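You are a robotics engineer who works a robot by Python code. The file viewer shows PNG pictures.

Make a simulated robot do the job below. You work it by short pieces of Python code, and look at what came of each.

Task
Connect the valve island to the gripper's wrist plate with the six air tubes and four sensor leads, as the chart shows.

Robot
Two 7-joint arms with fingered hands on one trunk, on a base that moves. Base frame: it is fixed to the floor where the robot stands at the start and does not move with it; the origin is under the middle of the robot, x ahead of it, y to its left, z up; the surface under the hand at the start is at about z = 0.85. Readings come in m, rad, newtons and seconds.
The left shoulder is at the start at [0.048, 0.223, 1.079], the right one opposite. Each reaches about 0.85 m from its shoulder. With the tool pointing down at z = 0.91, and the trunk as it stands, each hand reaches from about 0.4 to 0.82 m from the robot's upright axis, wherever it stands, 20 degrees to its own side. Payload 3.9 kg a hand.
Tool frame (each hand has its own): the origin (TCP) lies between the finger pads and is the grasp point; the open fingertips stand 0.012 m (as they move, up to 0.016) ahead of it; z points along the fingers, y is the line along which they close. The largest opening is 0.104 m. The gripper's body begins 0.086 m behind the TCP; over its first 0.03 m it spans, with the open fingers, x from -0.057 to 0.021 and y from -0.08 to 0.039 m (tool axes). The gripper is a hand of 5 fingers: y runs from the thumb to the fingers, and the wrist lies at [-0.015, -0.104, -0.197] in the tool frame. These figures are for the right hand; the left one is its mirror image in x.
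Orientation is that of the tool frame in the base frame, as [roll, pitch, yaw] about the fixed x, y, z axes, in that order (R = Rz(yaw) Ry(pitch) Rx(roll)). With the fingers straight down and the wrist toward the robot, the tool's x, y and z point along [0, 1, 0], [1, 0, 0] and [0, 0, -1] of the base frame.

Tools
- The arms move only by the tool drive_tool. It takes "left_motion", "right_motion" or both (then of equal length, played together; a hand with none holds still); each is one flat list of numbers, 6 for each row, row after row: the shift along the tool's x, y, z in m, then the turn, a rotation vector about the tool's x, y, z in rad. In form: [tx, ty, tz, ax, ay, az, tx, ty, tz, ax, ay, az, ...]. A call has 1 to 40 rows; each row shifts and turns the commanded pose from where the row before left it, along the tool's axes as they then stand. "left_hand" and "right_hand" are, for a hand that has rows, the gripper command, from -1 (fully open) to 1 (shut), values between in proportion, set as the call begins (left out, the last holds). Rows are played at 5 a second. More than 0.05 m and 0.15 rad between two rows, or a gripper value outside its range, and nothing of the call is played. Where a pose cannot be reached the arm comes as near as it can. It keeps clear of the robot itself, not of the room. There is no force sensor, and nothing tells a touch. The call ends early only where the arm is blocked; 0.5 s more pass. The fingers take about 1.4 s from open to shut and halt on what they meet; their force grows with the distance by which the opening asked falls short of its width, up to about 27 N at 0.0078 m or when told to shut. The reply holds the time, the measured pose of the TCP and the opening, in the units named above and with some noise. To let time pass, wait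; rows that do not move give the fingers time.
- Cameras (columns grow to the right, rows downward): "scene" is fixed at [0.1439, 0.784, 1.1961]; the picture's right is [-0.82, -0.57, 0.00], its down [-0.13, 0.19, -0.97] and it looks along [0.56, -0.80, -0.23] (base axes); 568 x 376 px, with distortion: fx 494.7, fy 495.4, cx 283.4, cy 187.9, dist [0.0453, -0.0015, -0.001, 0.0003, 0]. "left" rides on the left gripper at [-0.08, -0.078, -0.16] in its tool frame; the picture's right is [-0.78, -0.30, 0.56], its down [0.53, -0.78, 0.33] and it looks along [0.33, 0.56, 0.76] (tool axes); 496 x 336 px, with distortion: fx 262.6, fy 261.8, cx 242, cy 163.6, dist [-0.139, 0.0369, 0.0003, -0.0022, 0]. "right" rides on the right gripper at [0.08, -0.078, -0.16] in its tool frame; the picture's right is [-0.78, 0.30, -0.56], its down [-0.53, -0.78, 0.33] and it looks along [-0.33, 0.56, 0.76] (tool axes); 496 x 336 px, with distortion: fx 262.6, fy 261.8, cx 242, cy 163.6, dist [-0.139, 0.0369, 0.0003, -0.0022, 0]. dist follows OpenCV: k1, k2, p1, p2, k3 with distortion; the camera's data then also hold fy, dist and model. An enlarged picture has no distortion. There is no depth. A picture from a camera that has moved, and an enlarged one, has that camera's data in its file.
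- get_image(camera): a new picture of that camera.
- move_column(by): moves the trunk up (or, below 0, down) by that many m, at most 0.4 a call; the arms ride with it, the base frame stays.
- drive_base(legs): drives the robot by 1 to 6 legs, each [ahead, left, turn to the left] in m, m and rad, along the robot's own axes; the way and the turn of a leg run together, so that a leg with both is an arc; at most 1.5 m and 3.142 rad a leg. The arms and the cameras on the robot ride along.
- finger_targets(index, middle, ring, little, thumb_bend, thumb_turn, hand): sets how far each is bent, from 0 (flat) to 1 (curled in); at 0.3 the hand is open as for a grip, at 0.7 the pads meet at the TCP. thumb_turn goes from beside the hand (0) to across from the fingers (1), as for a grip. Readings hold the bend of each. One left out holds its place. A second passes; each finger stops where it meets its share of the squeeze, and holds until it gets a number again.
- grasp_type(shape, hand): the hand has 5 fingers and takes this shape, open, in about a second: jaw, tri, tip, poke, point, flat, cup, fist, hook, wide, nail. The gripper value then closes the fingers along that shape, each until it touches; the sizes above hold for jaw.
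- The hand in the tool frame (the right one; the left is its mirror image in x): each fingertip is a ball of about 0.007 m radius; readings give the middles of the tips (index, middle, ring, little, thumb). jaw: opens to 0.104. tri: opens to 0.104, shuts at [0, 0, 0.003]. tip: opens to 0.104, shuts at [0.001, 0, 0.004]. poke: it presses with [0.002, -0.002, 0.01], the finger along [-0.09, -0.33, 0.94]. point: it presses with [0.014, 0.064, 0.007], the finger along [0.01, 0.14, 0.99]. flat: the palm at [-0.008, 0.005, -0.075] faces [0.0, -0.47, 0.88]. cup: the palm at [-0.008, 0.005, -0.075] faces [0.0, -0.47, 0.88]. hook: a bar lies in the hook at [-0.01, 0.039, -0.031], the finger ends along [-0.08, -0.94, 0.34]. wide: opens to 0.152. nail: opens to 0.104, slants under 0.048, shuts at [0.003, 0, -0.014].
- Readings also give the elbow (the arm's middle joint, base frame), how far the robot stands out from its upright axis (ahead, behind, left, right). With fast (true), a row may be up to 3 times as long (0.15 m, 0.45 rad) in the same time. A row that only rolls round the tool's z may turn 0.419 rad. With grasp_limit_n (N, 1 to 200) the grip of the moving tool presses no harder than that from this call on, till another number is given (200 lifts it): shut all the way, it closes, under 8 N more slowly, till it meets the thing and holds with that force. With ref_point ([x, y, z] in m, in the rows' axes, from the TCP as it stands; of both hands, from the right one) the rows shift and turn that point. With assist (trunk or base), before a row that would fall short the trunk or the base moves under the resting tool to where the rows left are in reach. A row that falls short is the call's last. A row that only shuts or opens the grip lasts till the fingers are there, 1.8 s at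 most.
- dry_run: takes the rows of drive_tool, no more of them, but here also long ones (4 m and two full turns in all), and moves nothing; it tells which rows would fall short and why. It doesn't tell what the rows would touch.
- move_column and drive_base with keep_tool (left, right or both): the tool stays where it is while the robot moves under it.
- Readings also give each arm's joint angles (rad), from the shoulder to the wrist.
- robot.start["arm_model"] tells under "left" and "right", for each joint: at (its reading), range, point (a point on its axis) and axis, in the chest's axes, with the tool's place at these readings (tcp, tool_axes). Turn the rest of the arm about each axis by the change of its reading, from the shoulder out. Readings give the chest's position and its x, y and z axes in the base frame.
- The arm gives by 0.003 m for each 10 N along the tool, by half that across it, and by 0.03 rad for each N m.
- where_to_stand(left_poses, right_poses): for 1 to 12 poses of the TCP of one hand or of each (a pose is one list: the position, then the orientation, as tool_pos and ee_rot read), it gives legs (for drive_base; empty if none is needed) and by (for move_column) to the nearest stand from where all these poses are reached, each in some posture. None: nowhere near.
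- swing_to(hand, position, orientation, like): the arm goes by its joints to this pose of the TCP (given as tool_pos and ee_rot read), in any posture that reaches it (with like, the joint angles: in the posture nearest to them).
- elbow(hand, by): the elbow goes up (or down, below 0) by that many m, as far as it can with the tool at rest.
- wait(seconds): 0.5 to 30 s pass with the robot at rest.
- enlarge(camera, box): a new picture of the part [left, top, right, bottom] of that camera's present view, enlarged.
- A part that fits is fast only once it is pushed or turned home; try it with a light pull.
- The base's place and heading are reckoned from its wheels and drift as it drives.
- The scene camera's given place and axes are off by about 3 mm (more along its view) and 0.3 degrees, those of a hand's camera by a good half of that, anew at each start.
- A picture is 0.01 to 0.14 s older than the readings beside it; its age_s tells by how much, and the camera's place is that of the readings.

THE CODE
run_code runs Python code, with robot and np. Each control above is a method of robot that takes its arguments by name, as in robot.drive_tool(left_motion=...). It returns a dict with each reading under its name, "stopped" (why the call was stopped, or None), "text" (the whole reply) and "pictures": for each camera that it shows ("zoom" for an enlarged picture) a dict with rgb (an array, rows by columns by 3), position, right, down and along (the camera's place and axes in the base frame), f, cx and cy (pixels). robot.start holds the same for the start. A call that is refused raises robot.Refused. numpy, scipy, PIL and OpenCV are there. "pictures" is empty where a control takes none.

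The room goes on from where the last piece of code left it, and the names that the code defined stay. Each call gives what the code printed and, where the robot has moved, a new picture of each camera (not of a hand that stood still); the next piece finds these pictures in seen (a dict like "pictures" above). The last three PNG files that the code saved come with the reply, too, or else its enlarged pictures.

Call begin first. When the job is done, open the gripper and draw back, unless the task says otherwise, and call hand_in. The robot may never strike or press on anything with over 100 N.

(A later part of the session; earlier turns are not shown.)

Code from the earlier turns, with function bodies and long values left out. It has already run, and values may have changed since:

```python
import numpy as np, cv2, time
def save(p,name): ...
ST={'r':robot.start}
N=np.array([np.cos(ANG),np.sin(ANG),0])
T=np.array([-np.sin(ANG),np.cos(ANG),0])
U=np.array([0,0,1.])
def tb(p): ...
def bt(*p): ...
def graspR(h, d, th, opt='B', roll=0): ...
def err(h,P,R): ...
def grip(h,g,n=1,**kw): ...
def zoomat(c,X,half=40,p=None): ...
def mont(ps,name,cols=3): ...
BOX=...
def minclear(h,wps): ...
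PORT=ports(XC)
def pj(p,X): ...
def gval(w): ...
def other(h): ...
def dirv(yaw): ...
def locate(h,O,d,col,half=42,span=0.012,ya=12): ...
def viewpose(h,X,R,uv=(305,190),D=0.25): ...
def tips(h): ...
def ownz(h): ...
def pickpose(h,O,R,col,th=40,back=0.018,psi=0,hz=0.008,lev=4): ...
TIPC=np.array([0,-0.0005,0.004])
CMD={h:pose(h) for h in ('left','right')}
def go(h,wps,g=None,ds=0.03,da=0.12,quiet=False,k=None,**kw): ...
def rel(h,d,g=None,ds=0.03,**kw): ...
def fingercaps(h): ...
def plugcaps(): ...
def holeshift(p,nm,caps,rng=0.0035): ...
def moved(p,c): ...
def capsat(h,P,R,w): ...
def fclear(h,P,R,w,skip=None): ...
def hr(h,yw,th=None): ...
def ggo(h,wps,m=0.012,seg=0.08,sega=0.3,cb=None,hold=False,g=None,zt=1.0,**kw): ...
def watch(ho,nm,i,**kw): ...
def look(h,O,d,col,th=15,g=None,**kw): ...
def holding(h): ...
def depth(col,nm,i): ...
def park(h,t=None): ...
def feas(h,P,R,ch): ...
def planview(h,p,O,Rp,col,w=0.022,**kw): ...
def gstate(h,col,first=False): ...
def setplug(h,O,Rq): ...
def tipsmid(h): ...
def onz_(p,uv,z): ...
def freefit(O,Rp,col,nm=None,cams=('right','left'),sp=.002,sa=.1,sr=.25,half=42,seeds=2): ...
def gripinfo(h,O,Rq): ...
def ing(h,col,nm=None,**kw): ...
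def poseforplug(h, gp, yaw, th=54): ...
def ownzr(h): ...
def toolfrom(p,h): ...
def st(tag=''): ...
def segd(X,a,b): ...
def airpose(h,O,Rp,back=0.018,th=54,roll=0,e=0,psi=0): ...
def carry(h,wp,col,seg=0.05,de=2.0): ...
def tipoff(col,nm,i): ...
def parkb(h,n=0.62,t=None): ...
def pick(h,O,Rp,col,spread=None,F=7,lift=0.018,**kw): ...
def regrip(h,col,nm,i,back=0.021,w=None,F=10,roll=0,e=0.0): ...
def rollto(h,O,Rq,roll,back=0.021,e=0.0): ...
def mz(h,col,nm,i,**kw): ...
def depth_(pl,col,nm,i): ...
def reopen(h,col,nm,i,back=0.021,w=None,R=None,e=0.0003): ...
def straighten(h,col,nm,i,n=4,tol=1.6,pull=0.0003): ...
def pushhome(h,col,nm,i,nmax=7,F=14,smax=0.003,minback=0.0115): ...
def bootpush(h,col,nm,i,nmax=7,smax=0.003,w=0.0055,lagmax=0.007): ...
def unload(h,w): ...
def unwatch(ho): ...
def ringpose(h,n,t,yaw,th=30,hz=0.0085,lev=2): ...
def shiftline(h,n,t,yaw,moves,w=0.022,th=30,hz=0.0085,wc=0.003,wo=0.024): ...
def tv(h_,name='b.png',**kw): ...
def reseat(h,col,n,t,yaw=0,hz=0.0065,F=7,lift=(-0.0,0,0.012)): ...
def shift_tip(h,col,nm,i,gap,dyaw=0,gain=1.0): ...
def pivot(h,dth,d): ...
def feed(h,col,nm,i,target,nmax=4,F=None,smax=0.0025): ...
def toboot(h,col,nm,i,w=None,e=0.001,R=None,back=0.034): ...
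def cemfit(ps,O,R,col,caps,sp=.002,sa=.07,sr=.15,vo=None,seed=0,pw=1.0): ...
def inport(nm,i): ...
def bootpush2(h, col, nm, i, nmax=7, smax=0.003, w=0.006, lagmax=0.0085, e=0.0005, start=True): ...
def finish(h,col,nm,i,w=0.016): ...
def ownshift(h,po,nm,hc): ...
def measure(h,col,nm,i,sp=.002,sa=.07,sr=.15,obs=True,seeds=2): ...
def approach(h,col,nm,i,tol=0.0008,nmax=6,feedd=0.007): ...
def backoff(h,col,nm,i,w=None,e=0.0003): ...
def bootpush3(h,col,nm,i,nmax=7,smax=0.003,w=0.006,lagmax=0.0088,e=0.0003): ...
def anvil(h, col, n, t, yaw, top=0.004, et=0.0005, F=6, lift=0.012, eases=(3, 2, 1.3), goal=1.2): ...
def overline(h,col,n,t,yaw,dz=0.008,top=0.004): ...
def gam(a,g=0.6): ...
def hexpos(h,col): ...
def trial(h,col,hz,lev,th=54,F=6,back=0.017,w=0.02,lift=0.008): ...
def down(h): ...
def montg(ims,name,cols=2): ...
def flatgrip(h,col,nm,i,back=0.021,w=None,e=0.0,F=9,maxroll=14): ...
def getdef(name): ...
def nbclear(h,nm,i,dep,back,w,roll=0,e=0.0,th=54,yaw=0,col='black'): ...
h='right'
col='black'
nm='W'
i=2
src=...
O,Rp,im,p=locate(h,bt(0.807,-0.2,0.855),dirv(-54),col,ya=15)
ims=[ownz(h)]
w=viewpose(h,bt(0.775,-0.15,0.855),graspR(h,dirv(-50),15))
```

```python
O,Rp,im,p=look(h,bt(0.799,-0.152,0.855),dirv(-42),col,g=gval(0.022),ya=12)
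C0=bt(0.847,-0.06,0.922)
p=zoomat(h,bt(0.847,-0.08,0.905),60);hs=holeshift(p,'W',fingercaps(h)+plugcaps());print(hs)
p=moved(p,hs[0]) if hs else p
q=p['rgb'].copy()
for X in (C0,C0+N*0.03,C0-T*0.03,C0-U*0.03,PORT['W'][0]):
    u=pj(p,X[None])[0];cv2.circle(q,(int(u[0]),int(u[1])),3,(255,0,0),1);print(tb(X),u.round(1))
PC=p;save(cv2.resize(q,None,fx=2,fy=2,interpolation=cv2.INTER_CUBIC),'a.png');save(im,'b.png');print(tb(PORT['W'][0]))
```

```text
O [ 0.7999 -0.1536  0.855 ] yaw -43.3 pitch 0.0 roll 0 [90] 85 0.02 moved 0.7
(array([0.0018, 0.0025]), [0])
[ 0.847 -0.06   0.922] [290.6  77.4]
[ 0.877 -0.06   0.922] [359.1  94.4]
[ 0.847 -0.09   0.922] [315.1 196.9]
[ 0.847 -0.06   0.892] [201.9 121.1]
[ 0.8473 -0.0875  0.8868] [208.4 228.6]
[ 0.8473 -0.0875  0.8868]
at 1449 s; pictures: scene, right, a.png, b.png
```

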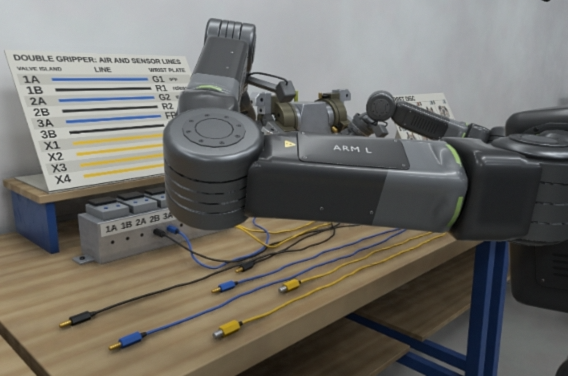

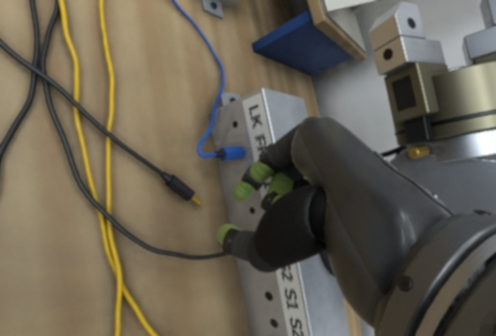

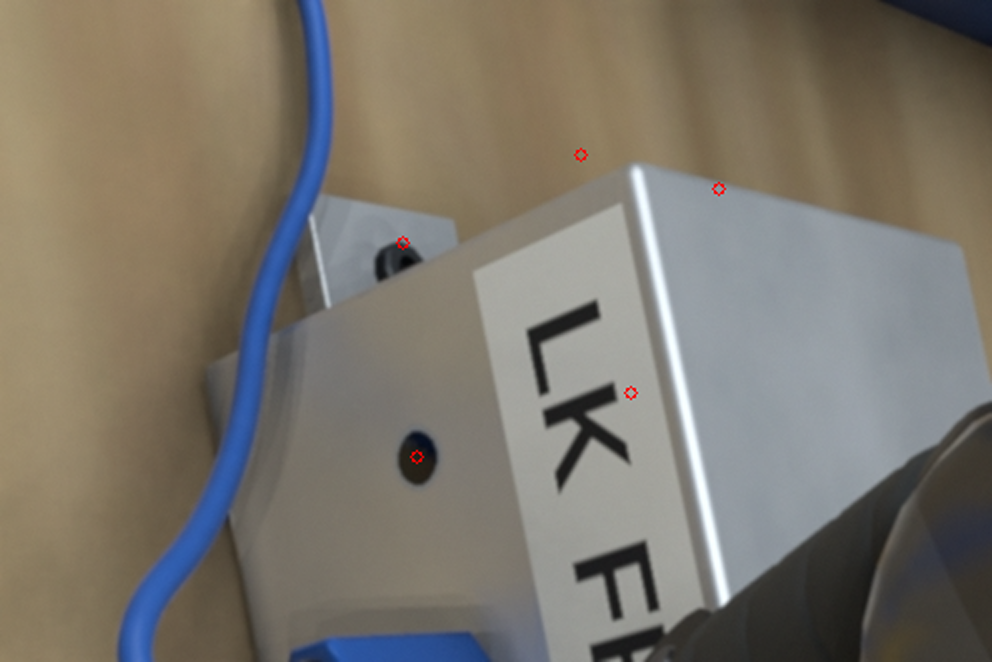

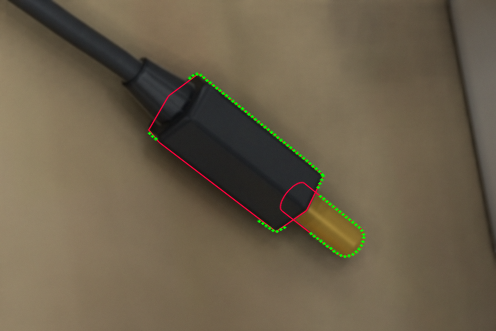

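```python
def onn(p,uv,n):
    d=p['along']+p['right']*(uv[0]-p['cx'])/p['f']+p['down']*(uv[1]-p['cy'])/p['f'];C=np.array(p['position']);return C+d*((n-C@N)/(d@N))
PC={k:(np.array(v) if k in('position','along','right','down') else v) for k,v in PC.items()}
n0=PORT['W'][0]@N
WC=onn(PC,(318,81.5),n0+0.0005);print(tb(WC),tb(onn(PC,(362,300),n0+0.0005)),tb(onn(PC,(103,184),n0)))
print(getdef('ing'),getdef('freefit'),getdef('setplug'),getdef('tipsmid'),getdef('measure'))
watch('left',nm,i)
s=pick(h,O,Rp,col,w=0.021,back=0.018,hz=0.0045,lev=1.5,th=56,lift=0.012,F=6.5)
O,Rq,ims=ing(h,col,'W',sp=.002,sa=.06,sr=.2);gripinfo(h,O,Rq);montg(ims,'b.png')
```

```text
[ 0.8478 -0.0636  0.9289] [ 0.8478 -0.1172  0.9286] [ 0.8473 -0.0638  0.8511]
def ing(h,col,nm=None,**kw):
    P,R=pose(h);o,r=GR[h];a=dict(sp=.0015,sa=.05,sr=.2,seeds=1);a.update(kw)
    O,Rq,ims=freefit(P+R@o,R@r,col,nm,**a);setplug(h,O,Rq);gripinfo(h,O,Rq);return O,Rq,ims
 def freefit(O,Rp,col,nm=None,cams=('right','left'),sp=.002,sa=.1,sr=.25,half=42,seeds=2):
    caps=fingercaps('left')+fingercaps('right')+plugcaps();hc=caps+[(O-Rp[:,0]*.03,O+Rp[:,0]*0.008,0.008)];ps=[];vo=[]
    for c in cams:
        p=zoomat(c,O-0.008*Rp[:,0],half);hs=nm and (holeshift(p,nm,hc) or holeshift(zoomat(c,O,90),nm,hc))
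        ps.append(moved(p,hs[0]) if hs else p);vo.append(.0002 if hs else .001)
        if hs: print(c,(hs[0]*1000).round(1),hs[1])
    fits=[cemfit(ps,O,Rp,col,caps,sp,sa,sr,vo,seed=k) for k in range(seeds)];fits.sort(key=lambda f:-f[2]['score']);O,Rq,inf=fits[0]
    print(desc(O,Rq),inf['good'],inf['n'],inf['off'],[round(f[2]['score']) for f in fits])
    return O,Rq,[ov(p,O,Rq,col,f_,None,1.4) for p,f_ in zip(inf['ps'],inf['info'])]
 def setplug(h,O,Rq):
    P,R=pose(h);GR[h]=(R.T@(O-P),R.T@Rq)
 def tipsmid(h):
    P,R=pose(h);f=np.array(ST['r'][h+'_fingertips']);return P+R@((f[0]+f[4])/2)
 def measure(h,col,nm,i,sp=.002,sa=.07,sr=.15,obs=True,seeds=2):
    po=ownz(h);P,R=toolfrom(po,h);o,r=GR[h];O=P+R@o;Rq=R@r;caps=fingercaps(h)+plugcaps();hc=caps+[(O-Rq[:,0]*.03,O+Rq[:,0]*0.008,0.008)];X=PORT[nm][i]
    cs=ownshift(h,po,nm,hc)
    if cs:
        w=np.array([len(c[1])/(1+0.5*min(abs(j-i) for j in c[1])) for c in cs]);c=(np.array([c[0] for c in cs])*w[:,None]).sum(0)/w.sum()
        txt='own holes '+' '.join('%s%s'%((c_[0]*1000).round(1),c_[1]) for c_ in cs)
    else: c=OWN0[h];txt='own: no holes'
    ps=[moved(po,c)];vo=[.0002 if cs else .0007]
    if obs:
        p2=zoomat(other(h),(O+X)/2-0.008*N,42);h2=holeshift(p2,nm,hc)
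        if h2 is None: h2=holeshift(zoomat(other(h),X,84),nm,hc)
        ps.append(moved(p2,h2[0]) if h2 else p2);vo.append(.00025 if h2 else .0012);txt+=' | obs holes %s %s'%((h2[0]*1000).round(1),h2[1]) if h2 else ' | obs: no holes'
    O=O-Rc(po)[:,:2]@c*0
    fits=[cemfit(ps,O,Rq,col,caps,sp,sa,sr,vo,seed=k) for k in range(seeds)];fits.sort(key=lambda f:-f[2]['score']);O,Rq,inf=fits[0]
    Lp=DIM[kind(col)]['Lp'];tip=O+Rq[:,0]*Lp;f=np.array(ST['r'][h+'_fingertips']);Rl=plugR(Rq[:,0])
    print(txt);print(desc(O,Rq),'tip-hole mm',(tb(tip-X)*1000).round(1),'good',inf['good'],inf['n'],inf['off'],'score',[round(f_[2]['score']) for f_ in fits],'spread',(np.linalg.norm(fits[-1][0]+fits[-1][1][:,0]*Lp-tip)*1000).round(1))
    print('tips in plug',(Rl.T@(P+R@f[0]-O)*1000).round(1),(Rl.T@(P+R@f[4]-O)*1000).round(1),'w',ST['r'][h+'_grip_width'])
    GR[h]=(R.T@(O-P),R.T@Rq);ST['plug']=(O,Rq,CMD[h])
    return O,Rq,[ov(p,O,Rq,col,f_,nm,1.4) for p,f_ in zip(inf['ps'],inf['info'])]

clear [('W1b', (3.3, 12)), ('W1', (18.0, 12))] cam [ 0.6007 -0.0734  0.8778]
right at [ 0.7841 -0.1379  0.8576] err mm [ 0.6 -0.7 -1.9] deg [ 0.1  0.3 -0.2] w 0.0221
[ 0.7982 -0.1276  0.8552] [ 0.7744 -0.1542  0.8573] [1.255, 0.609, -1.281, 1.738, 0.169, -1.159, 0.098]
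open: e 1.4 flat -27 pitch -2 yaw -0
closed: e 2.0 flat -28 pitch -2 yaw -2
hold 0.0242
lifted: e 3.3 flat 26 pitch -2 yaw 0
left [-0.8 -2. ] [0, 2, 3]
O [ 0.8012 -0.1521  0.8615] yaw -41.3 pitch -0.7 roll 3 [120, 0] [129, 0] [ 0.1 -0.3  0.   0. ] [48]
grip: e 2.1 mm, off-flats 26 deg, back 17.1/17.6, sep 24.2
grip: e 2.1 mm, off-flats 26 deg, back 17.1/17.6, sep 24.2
at 1462 s; pictures: scene, right, left, a.png, b.png
```

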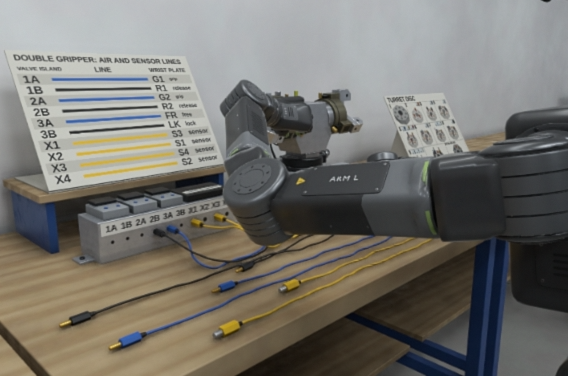

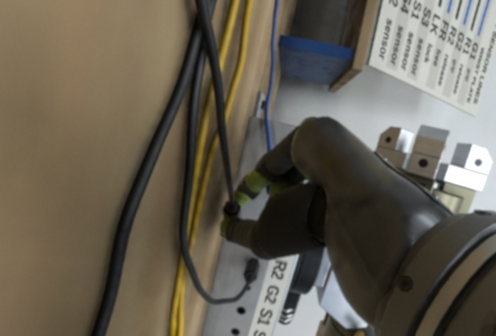

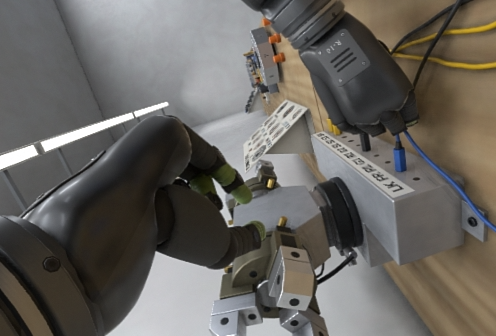

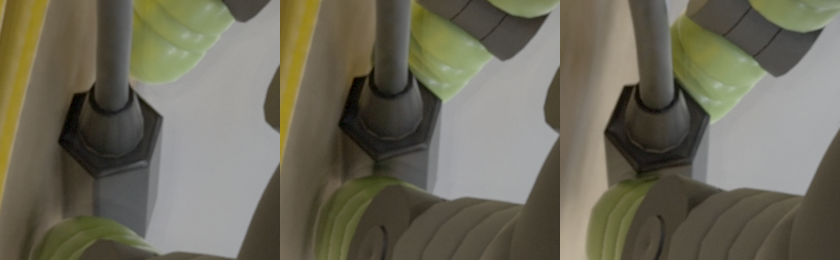

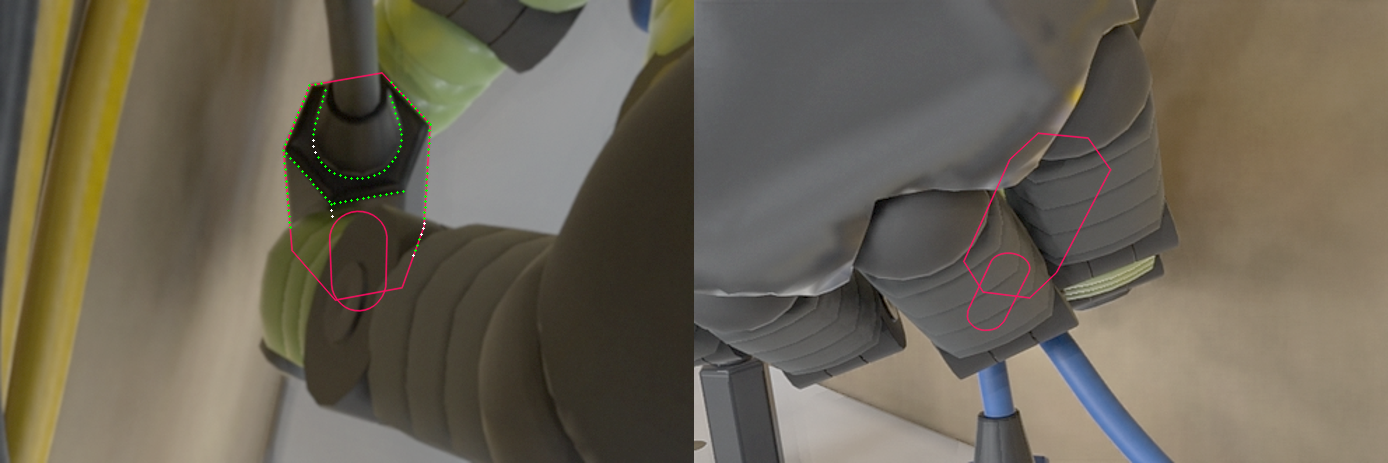

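```python
BOX['plate']=((0.847,-0.385,0.85),(0.95,-0.0635,0.929))
def handdist(h,P,R,w=0.01):
    X,r,_=capsat(h,P,R,w);ho=other(h);X2,r2,_=capsat(ho,*CMD[ho],0.022);return (np.linalg.norm(X[:,None]-X2[None],axis=2)-r[:,None]-r2[None]).min()
ZW=0.9287
Ra=graspR(h,dirv(-10),56,roll=-15);Pa=bt(0.8515,-0.0675,ZW+0.006)-Ra@TIPC
print(handdist(h,Pa+U*0.015,Ra),fclear(h,Pa,Ra,0.009),minclear(h,[(Pa+U*0.015,Ra)]),feas(h,Pa,Ra,None),tb(CMD['left'][0]))
carry(h,[(bt(0.775,-0.125,0.895),hr(h,-30)),(bt(0.79,-0.085,0.945),graspR(h,dirv(-14),56,roll=-12))],col,seg=0.05,de=1.8)
```

```text
-0.011201891582762876 [('plate', (0.7, 0)), ('fix', (25.4, 14))] [('plate', (-0.004, 0)), ('arm', (0.001, 14)), ('table', (0.005, 5))] (np.float64(0.87), -1.3, np.float64(-0.9)) [ 0.7888 -0.019   1.0621]
[ 0.775 -0.125  0.895] e 3.4 flat 26 pitch -2 yaw 2 q6 -0.979
[ 0.783 -0.105  0.92 ] e 3.5 flat 26 pitch -2 yaw 1 q6 -0.965
[ 0.79  -0.085  0.945] e 3.6 flat 24 pitch -2 yaw 3 q6 -0.96
at 1466 s; pictures: scene, right, c.png
```

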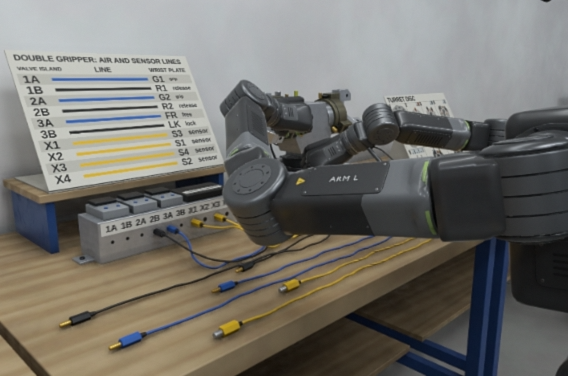

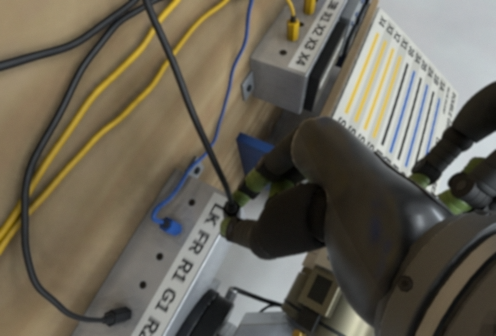

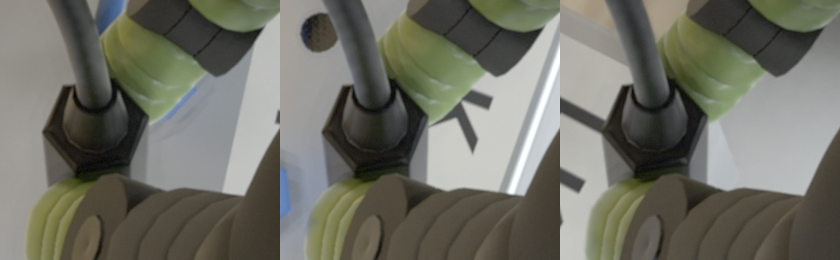

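```python
print(handdist(h,*CMD[h]))
rel('left',(-0.01,0.10,0.0),quiet=True);print(handdist(h,Pa+U*0.015,Ra))
go(h,[(Pa+U*0.014,Ra)],ds=0.012,da=0.06,k=0)
O,Rq,ims=ing(h,col,'W',sp=.002,sa=.06,sr=.2);montg(ims,'a.png');print('pinch pt',tb(O-0.018*Rq[:,0]),'tips',*tips(h))
```

```text
0.01760722499626846
0.05885477232271768
right at [ 0.8483 -0.0654  0.9509] err mm [ 0.1 -0.5 -0.2] deg [-0.4  0.   0.1] w 0.001
right [-1.   2.3] [0]
left [-0.6  0.2] [0]
O [ 0.8681 -0.0669  0.944 ] yaw -5.2 pitch -2.2 roll -10 [141, 46] [154, 52] [ 0. -0.  0. -0.] [85]
grip: e 2.7 mm, off-flats 23 deg, back 15.7/17.7, sep 24.2
pinch pt [ 0.8502 -0.0653  0.9447] tips [ 0.8533 -0.0566  0.9448] [ 0.8495 -0.0795  0.9518]
at 1469 s; pictures: scene, right, left, a.png
```

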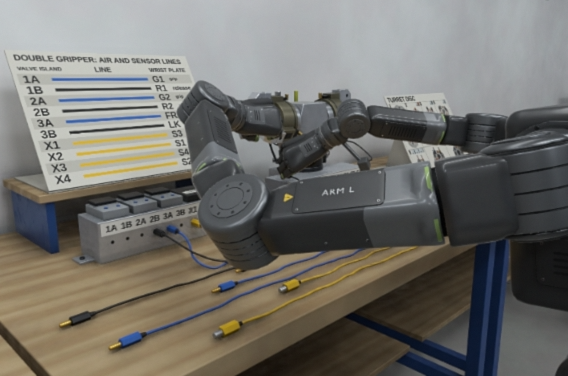

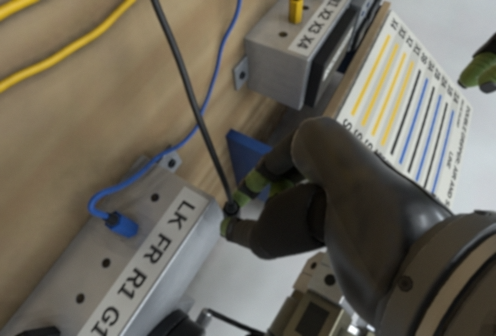

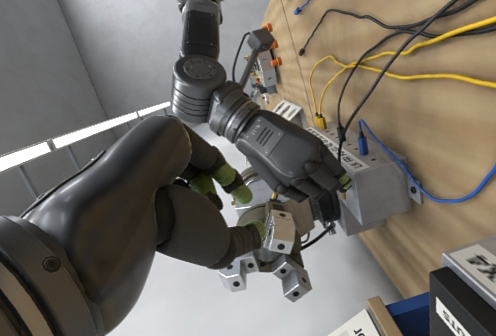

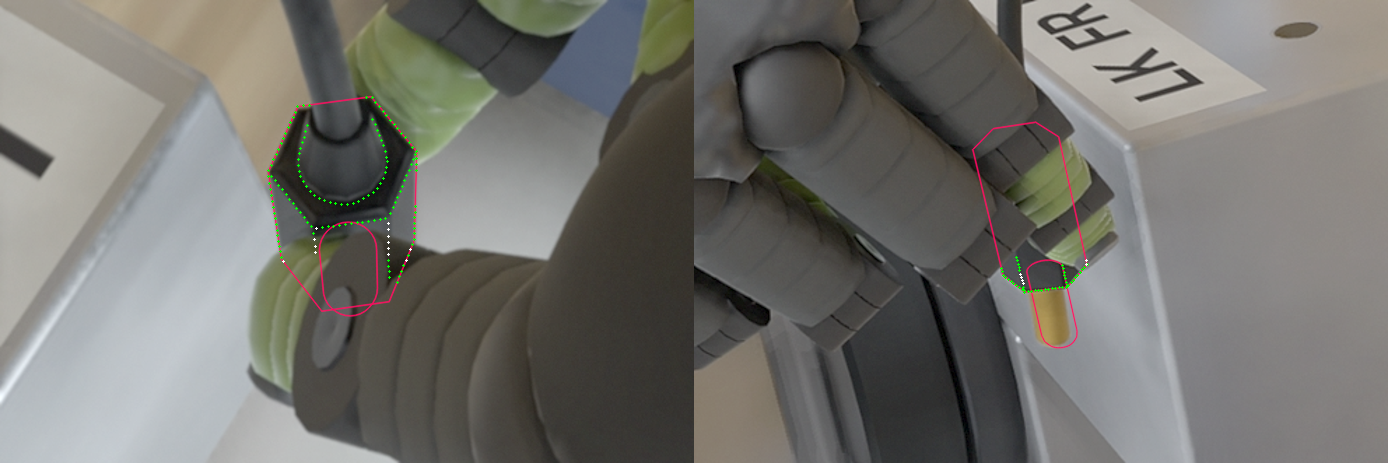

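```python
ims=[]
def s_(tag):
    s=hexpos(h,col);ims.append(s[4]);print(tag,'e %.1f flat %.0f pitch %.0f yaw %.0f'%s[:4],'hold %.1f'%(holding(h)*1000),(err(h,*CMD[h])[0]*1000).round(1));return s
s_('above')
rel(h,(0.002,-0.0015,-0.006),ds=0.003,k=0,quiet=True);s_('near')
rel(h,(0,0,-0.005),ds=0.002,k=0,quiet=True);s_('touch')
grip(h,1,3,grasp_limit_n=2);s_('eased')
rel(h,(0,0,-0.003),ds=0.0015,k=0,quiet=True);s_('down')
mont(ims,'c.png',7)
O,Rq,im2=ing(h,col,'W',sp=.002,sa=.06,sr=.2);montg(im2,'a.png')
```

```text
above e 3.7 flat 28 pitch -3 yaw 6 hold 24.2 [ 0.1 -0.5 -0.2]
near e 3.7 flat 27 pitch -3 yaw 6 hold 24.2 [-0.6  0.2  0. ]
touch e 3.1 flat 23 pitch -3 yaw 5 hold 24.2 [ 0.2  1.2 -0.7]
eased e 2.8 flat 17 pitch -3 yaw 6 hold 24.0 [-1.5 -1.  -0.4]
down e 1.7 flat 15 pitch -2 yaw 5 hold 23.1 [-0.2  0.2 -1. ]
right [-2.3  3. ] [0]
left [-0.7  0.2] [0]
O [ 0.8706 -0.068   0.9344] yaw -5.0 pitch -1.6 roll 0 [122, 43] [137, 49] [ 0.  -0.1 -0.1 -0. ] [76]
grip: e -0.6 mm, off-flats 9 deg, back 15.4/17.3, sep 23.1
at 1473 s; pictures: scene, right, c.png, a.png
```

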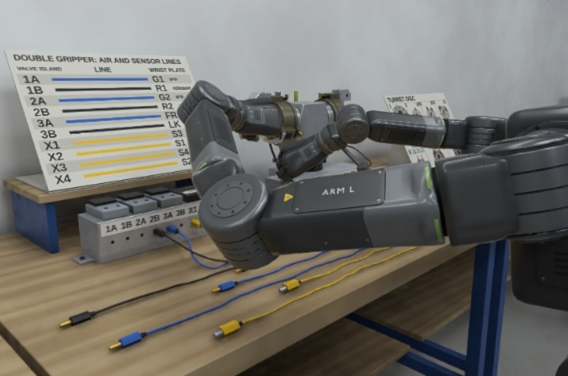

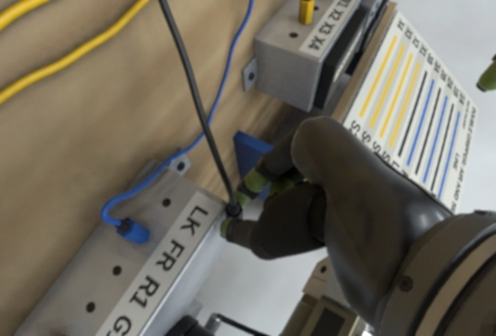

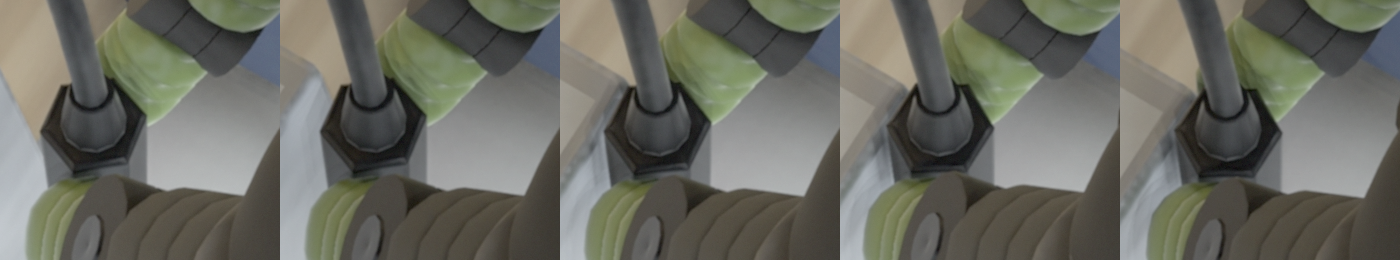

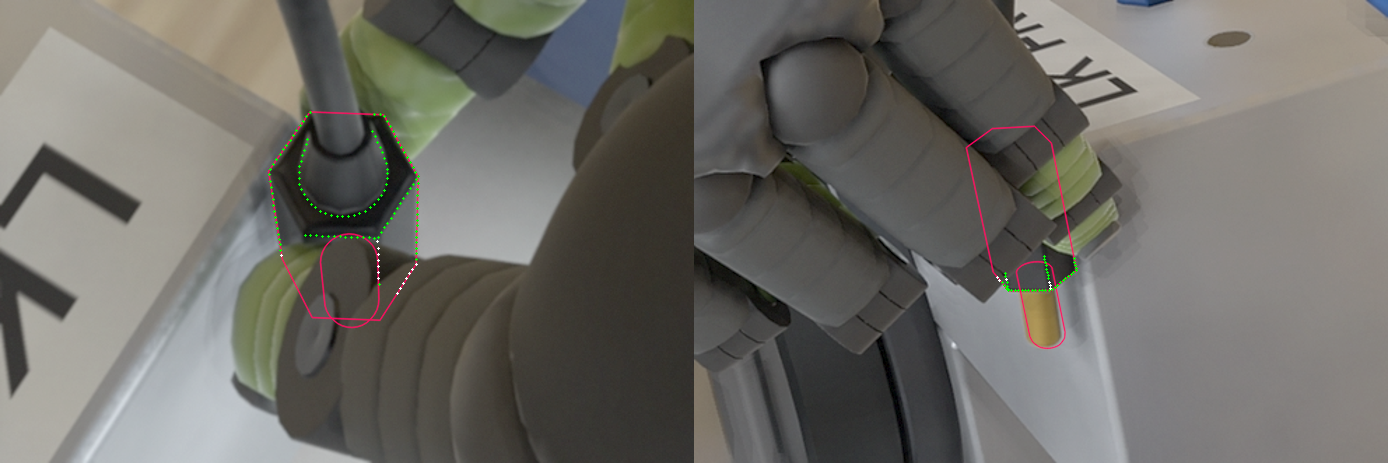

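```python
ims=[]
rel(h,(0,0,-0.0013),ds=0.0015,k=0,quiet=True);s_('down')
grip(h,1,3,grasp_limit_n=7);s_('tight')
rel(h,(0,0,0.012),ds=0.004,k=0,quiet=True);s_('up')
O,Rq,im2=ing(h,col,'W',sp=.002,sa=.06,sr=.2);mont(ims,'b.png',7)
carry(h,[(bt(0.79,-0.085,0.945),graspR(h,dirv(-6),56,roll=-10)),(bt(0.775,-0.14,0.90),hr(h,0))],col,seg=0.05,de=1.8)
```

```text
down e 0.2 flat 15 pitch -2 yaw 6 hold 23.2 [ 0.4 -0.3 -1.1]
tight e -0.0 flat 13 pitch -2 yaw 4 hold 20.6 [ 0.2 -0.4 -1. ]
up e 1.6 flat 3 pitch -2 yaw -0 hold 20.8 [-0.3 -0.1  0.7]
right [-1.5  3.1] [0]
left [-0.6  0.3] [0]
O [ 0.8698 -0.07    0.944 ] yaw -11.7 pitch 0.5 roll 13 [112, 40] [122, 41] [ 0. -0.  0. -0.] [73]
grip: e -0.5 mm, off-flats -1 deg, back 16.5/15.3, sep 20.8
CLEARANCE [('plate', (0.006, 0)), ('fix', (0.024, 11))]
Traceback (most recent call last):
  File "code267", line 6, in <module>
    carry(h,[(bt(0.79,-0.085,0.945),graspR(h,dirv(-6),56,roll=-10)),(bt(0.775,-0.14,0.90),hr(h,0))],col,seg=0.05,de=1.8)
    ~~~~~^^^^^^^^^^^^^^^^^^^^^^^^^^^^^^^^^^^^^^^^^^^^^^^^^^^^^^^^^^^^^^^^^^^^^^^^^^^^^^^^^^^^^^^^^^^^^^^^^^^^^^^^^^^^^^^
  File "code146", line 7, in carry
    try: ggo(h,wp,hold=True,seg=seg,sega=0.25,cb=cb,ds=0.012,da=0.06,m=0.008)
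         ~~~^^^^^^^^^^^^^^^^^^^^^^^^^^^^^^^^^^^^^^^^^^^^^^^^^^^^^^^^^^^^^^^^^
RuntimeError: clearance
at 1476 s; pictures: scene, right, b.png, c.png
```

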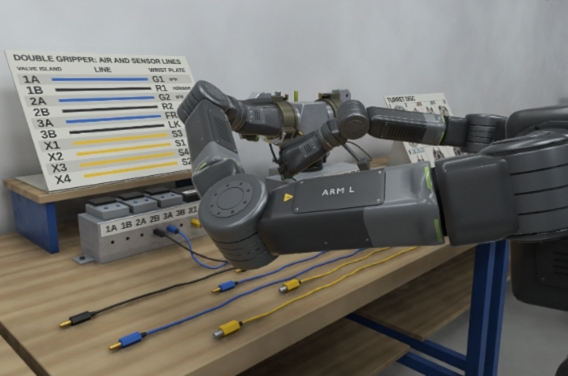

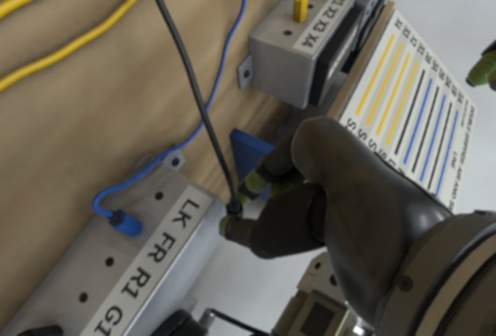

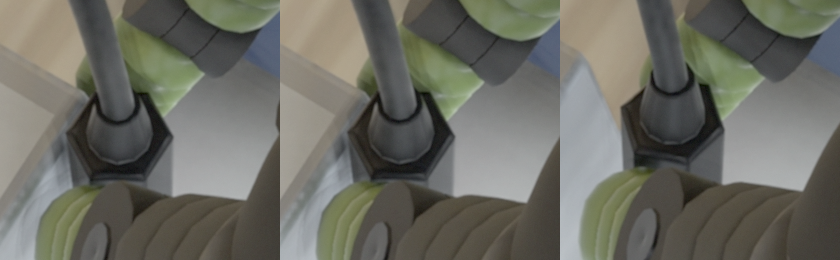

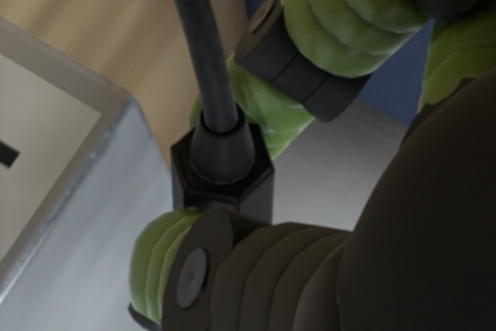

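```python
rel(h,(-0.012,0,0.006),ds=0.006,k=0,quiet=True)
carry(h,[(bt(0.79,-0.085,0.948),graspR(h,dirv(-6),56,roll=-10)),(bt(0.772,-0.145,0.905),hr(h,0)),(bt(0.793,-0.1475,0.890),hr(h,0))],col,seg=0.05,de=1.8)
watch('left',nm,i)
O,Rq,ims=measure(h,col,nm,i);gripinfo(h,O,Rq)
ims=approach(h,col,nm,i,tol=0.0006,feedd=0.008);montg(ims,'a.png')
```

```text
[ 0.814 -0.076  0.951] e 1.5 flat 2 pitch -1 yaw -3 q6 -0.869
[ 0.79  -0.085  0.948] e 0.7 flat 8 pitch -1 yaw -2 q6 -0.826
[ 0.781 -0.115  0.926] e 0.8 flat 6 pitch -1 yaw -2 q6 -0.742
[ 0.772 -0.145  0.905] e 0.5 flat -5 pitch 1 yaw -1 q6 -0.588
[ 0.793 -0.148  0.89 ] e 0.9 flat 6 pitch -1 yaw -3 q6 -0.574
own holes [0.9 2.9][3] | obs holes [ 1. -0.] [2, 3, 5, 6]
O [ 0.8139 -0.1472  0.8857] yaw -6.6 pitch -0.4 roll 28 tip-hole mm [-18.   -1.5  -1.1] good [128, 134] [143, 134] [-0. -0.  0. -0.] score [118, 118] spread 0.0
tips in plug [-17.4   7.8   2. ] [-14.6 -13.9   2.5] w 0.0003
grip: e -0.4 mm, off-flats 0 deg, back 18.7/15.9, sep 21.9
yaw -6.7 pitch -0.5 roll 29 tip-hole mm [-18.1  -1.6  -1.2] good [128, 134] [144, 134] [-0. -0. -0. -0.] score [121] | [-17.4   7.8   2. ] [-14.5 -13.9   2.5] w 0.0003 
yaw -0.8 pitch 0.1 roll 28 tip-hole mm [-2.3 -0.1 -0.5] good [118, 122] [138, 124] [ 0. -0.  0.  0.] score [108] | [-18.6   6.5   0.6] [-15.7 -15.2   1. ] w 0.0003 
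yaw -0.6 pitch -0.3 roll 28 tip-hole mm [ 5.3 -0.2 -0.1] good [125, 89] [145, 90] [ 0.   0.   0.1 -0.1] score [96] | [-19.    7.5   1.2] [-16.2 -14.2   1.7] w 0.0005 
depth 5.3
at 1490 s; pictures: scene, right, left, c.png, a.png
```

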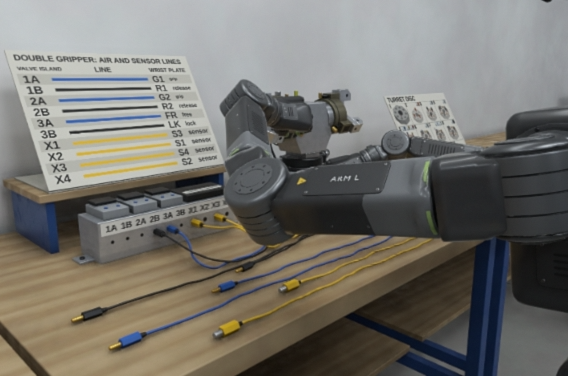

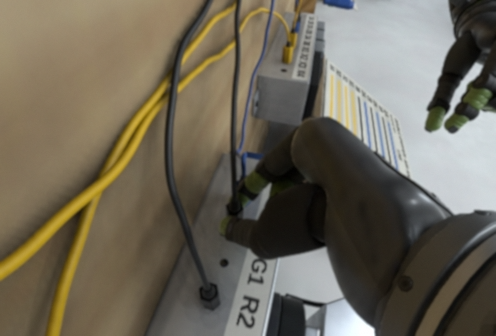

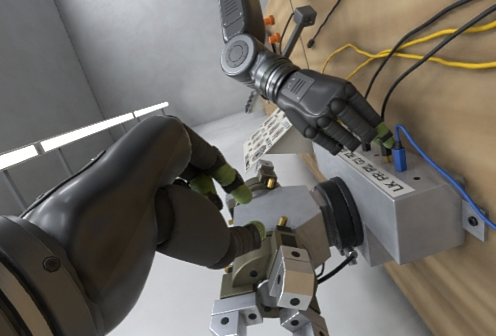

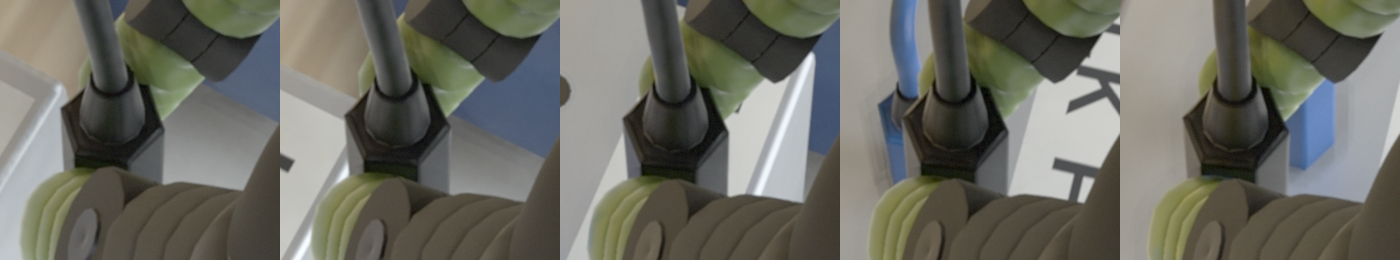

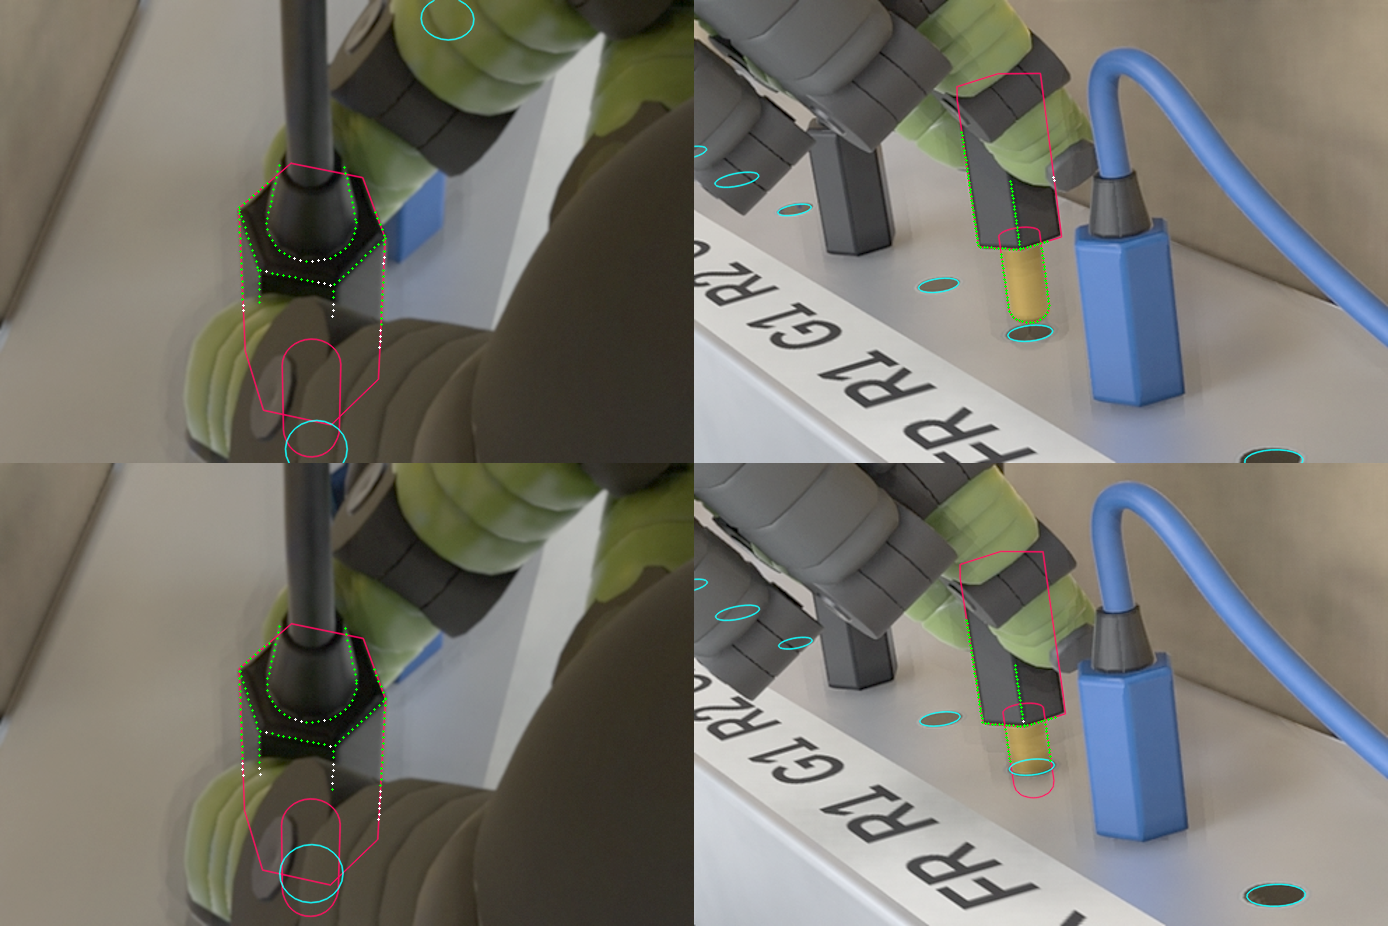

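```python
inport(nm,i);ims=feed(h,col,nm,i,0.0102,nmax=3,F=9)
assert depth(col,nm,i)>0.009
rel(h,(-0.001,0,0),ds=0.002,k=0,quiet=True)
im1=flatgrip(h,col,nm,i,w=0.017)
straighten(h,col,nm,i)
im2=pushhome(h,col,nm,i,F=16)
montg(im1[2:]+im2,'a.png',2)
```

```text
yaw 0.4 pitch 1.4 roll 28 tip-hole mm [7.8 0.  0.1] good [106, 82] [121, 83] [-0.2  0.2  0.2 -0.2] score [83] | [-16.5   6.1   0.3] [-14.9 -15.4   1.4] w 0.0001 
>> depth 7.8 lag 2.1 hold 21.6 e 0.9 back 18.3
yaw 0.2 pitch -0.1 roll 28 tip-hole mm [ 9.4  0.  -0. ] good [124, 72] [143, 73] [ 0.   0.1  0.2 -0.1] score [86] | [-16.3   6.9   0.3] [-14.7 -14.6   1.4] w 0.0001 
>> depth 9.5 lag 1.5 hold 21.6 e 0.7 back 16.9
yaw 0.5 pitch 0.6 roll 28 tip-hole mm [10.1  0.1  0.1] good [112, 73] [129, 74] [-0.1  0.2  0.2 -0.2] score [81] | [-16.1   8.    0.4] [-14.6 -13.2   1.2] w 0.0001 
>> depth 10.1 lag 2.9 hold 21.3 e -0.4 back 16.6
yaw 0.2 pitch 0.3 roll 26 tip-hole mm [9.9 0.  0. ] good [179, 50] [201, 56] [-0.2 -0.2  0.2 -0. ] score [93] | [-16.3  12.5   3.2] [-15.  -19.1   2.9] w 0.0166 
plug off flats -4, hand roll -4 [('plate', (0.011, 5)), ('table', (0.026, 0))]
yaw 0.3 pitch 0.6 roll 27 tip-hole mm [10.2  0.   0.1] good [109, 73] [121, 79] [ 0.1  0.   0.2 -0.2] score [83] | [-18.6  14.6   3.9] [-21.4 -16.    6.7] w 0.0159 
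  to go [-1.5 -0.2 -4.4]
right at [ 0.8172 -0.1494  0.8895] err mm [-1.   2.2 -4.1] deg [-0.3  0.2  0.1] w 0.0156
yaw 0.3 pitch 0.7 roll 29 tip-hole mm [10.   0.   0.1] good [119, 82] [144, 89] [ 0.1  0.   0.2 -0.1] score [89] | [-21.9  15.8   0.3] [-23.3 -16.7   3.7] w 0.0156 
  to go [ 0.3  0.4 -1.5]
right at [ 0.817  -0.1474  0.8887] err mm [-0.6  0.7 -4.5] deg [-0.3  0.3  0.1] w 0.0152
yaw 0.7 pitch 0.7 roll 28 tip-hole mm [10.2  0.1  0.1] good [112, 88] [128, 96] [ 0.1  0.   0.3 -0.2] score [86] | [-20.6  15.6  -1.4] [-22.2 -17.    2. ] w 0.0152 
  to go [-0.9  0.7  0.2]
yaw -3.0 pitch -0.2 roll -18 tip-hole mm [ 9.6 -0.4 -0. ] good [73, 92] [88, 94] [ 0.2 -0.3  0.3  0.1] score [67] | [-20.3   4.8  -6.8] [-18.9 -12.2  -3.7] w 0.0019 
grip: e -5.2 mm, off-flats -23 deg, back 20.9/19.6, sep 17.3
yaw -3.3 pitch -1.4 roll -15 tip-hole mm [ 9.5 -0.4 -0.2] good [59, 107] [91, 109] [ 0.2 -0.1  0.2  0.1] score [72] | [-23.1   3.8  -7. ] [-20.1 -13.3  -2.2] w 0.0024 
yaw -2.4 pitch -1.0 roll -15 tip-hole mm [ 9.6 -0.3 -0.1] good [66, 115] [96, 118] [ 0.  -0.1  0.3  0. ] score [77] | [-21.4   3.6  -8.6] [-19.8 -14.6  -4.3] w 0.0033 
yaw -1.5 pitch -0.6 roll -15 tip-hole mm [ 9.4 -0.2 -0.1] good [58, 121] [85, 123] [ 0.  -0.1  0.2  0.2] score [77] | [-22.3   3.7  -7.6] [-21.  -12.9  -4.1] w 0.003 
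yaw -1.5 pitch -0.7 roll -15 tip-hole mm [ 9.5 -0.2 -0.1] good [62, 140] [84, 142] [-0.  -0.2  0.2  0.1] score [82] | [-22.4   3.7  -7.7] [-21.1 -12.9  -4.2] w 0.003 
yaw -0.4 pitch -3.0 roll -16 tip-hole mm [ 9.7 -0.1 -0.4] good [13, 133] [13, 133] [ 0.2 -0.1 -0.1 -0.1] score [57] | [-21.2  -1.   -9.9] [-20.2 -10.1  -8.3] w 0.0028 
>> remaining 6.0 lag -1.0 hold 9.3 e -10.2 back 21.1
SLIP?
at 1503 s; pictures: scene, right, a.png
```

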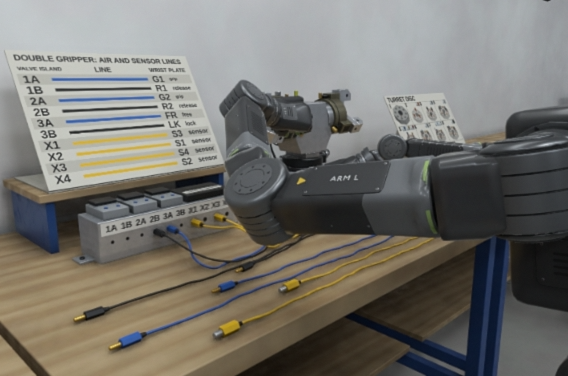

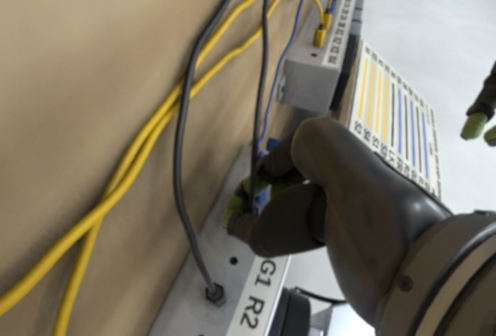

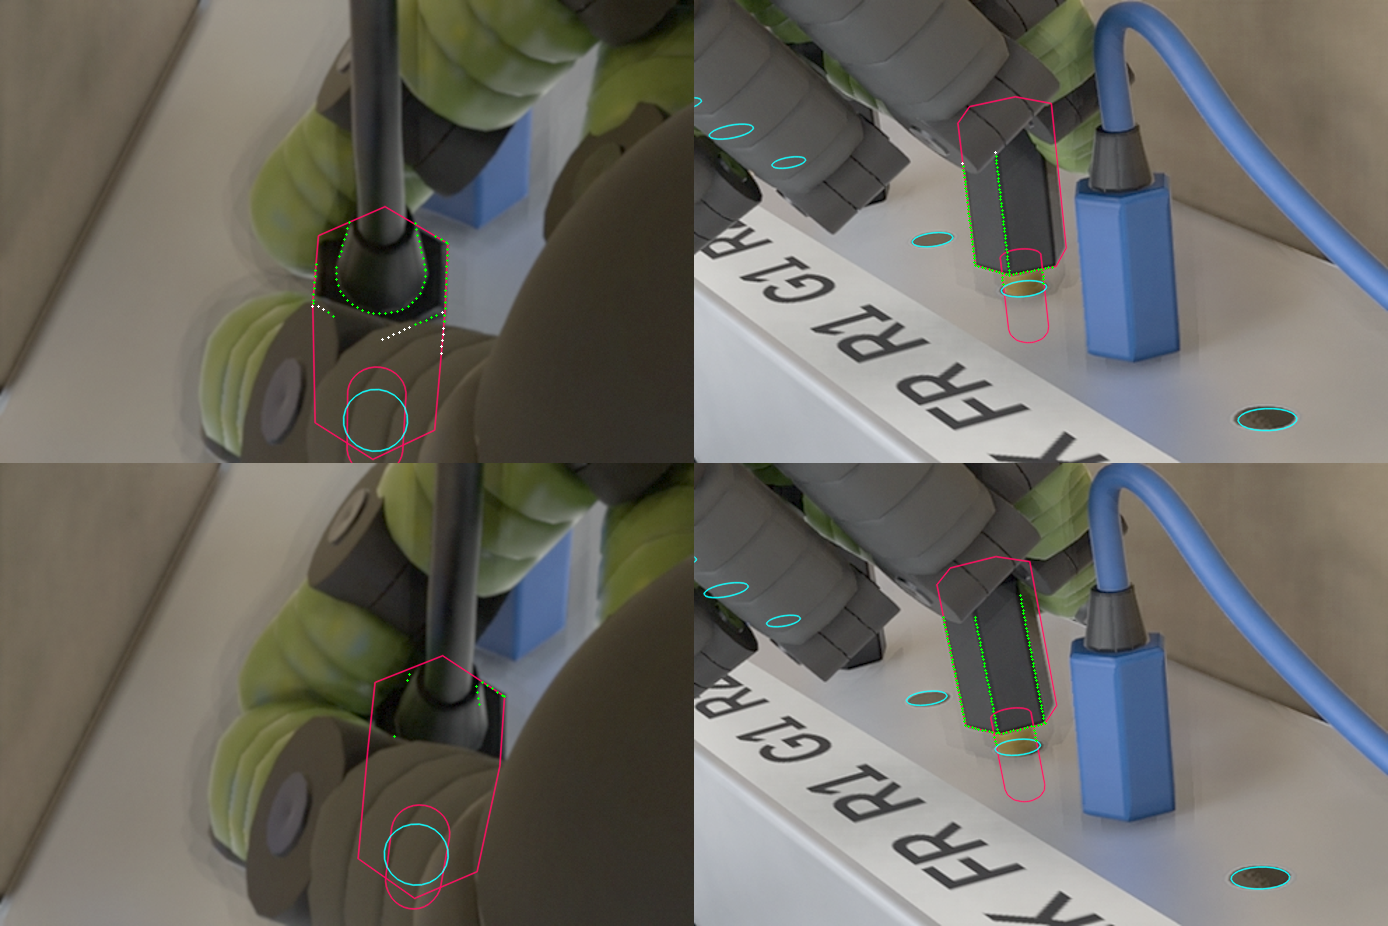

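```python
O,Rq,_=ST['plug']
grip(h,gval(0.0145),4,grasp_limit_n=5);print((err(h,*CMD[h])[0]*1000).round(1))
rel(h,(0,-0.0005,0.004),ds=0.002,k=0,quiet=True);print((err(h,*CMD[h])[0]*1000).round(1))
rel(h,(0,0,0.004),ds=0.002,k=0,quiet=True);print((err(h,*CMD[h])[0]*1000).round(1))
setplug(h,O,Rq);O,Rq,ims=mz(h,col,nm,i,sr=.3,seeds=2);gripinfo(h,O,Rq);montg(ims,'a.png')
```

```text
[-0.3  0.1 -0.4]
[-0.9 -0.2  1.5]
[-1.  -1.3  1.3]
yaw 1.2 pitch -5.0 roll -16 tip-hole mm [ 9.4  0.1 -0.6] good [99, 119] [116, 120] [ 0.4  0.2 -0.  -0.1] score [85, 85] | [-20.    6.9  -3.4] [-19.3 -15.3  -1.9] w 0.0126 
grip: e -3.0 mm, off-flats -18 deg, back 20.4/19.8, sep 22.3
at 1507 s; pictures: scene, right, a.png
```

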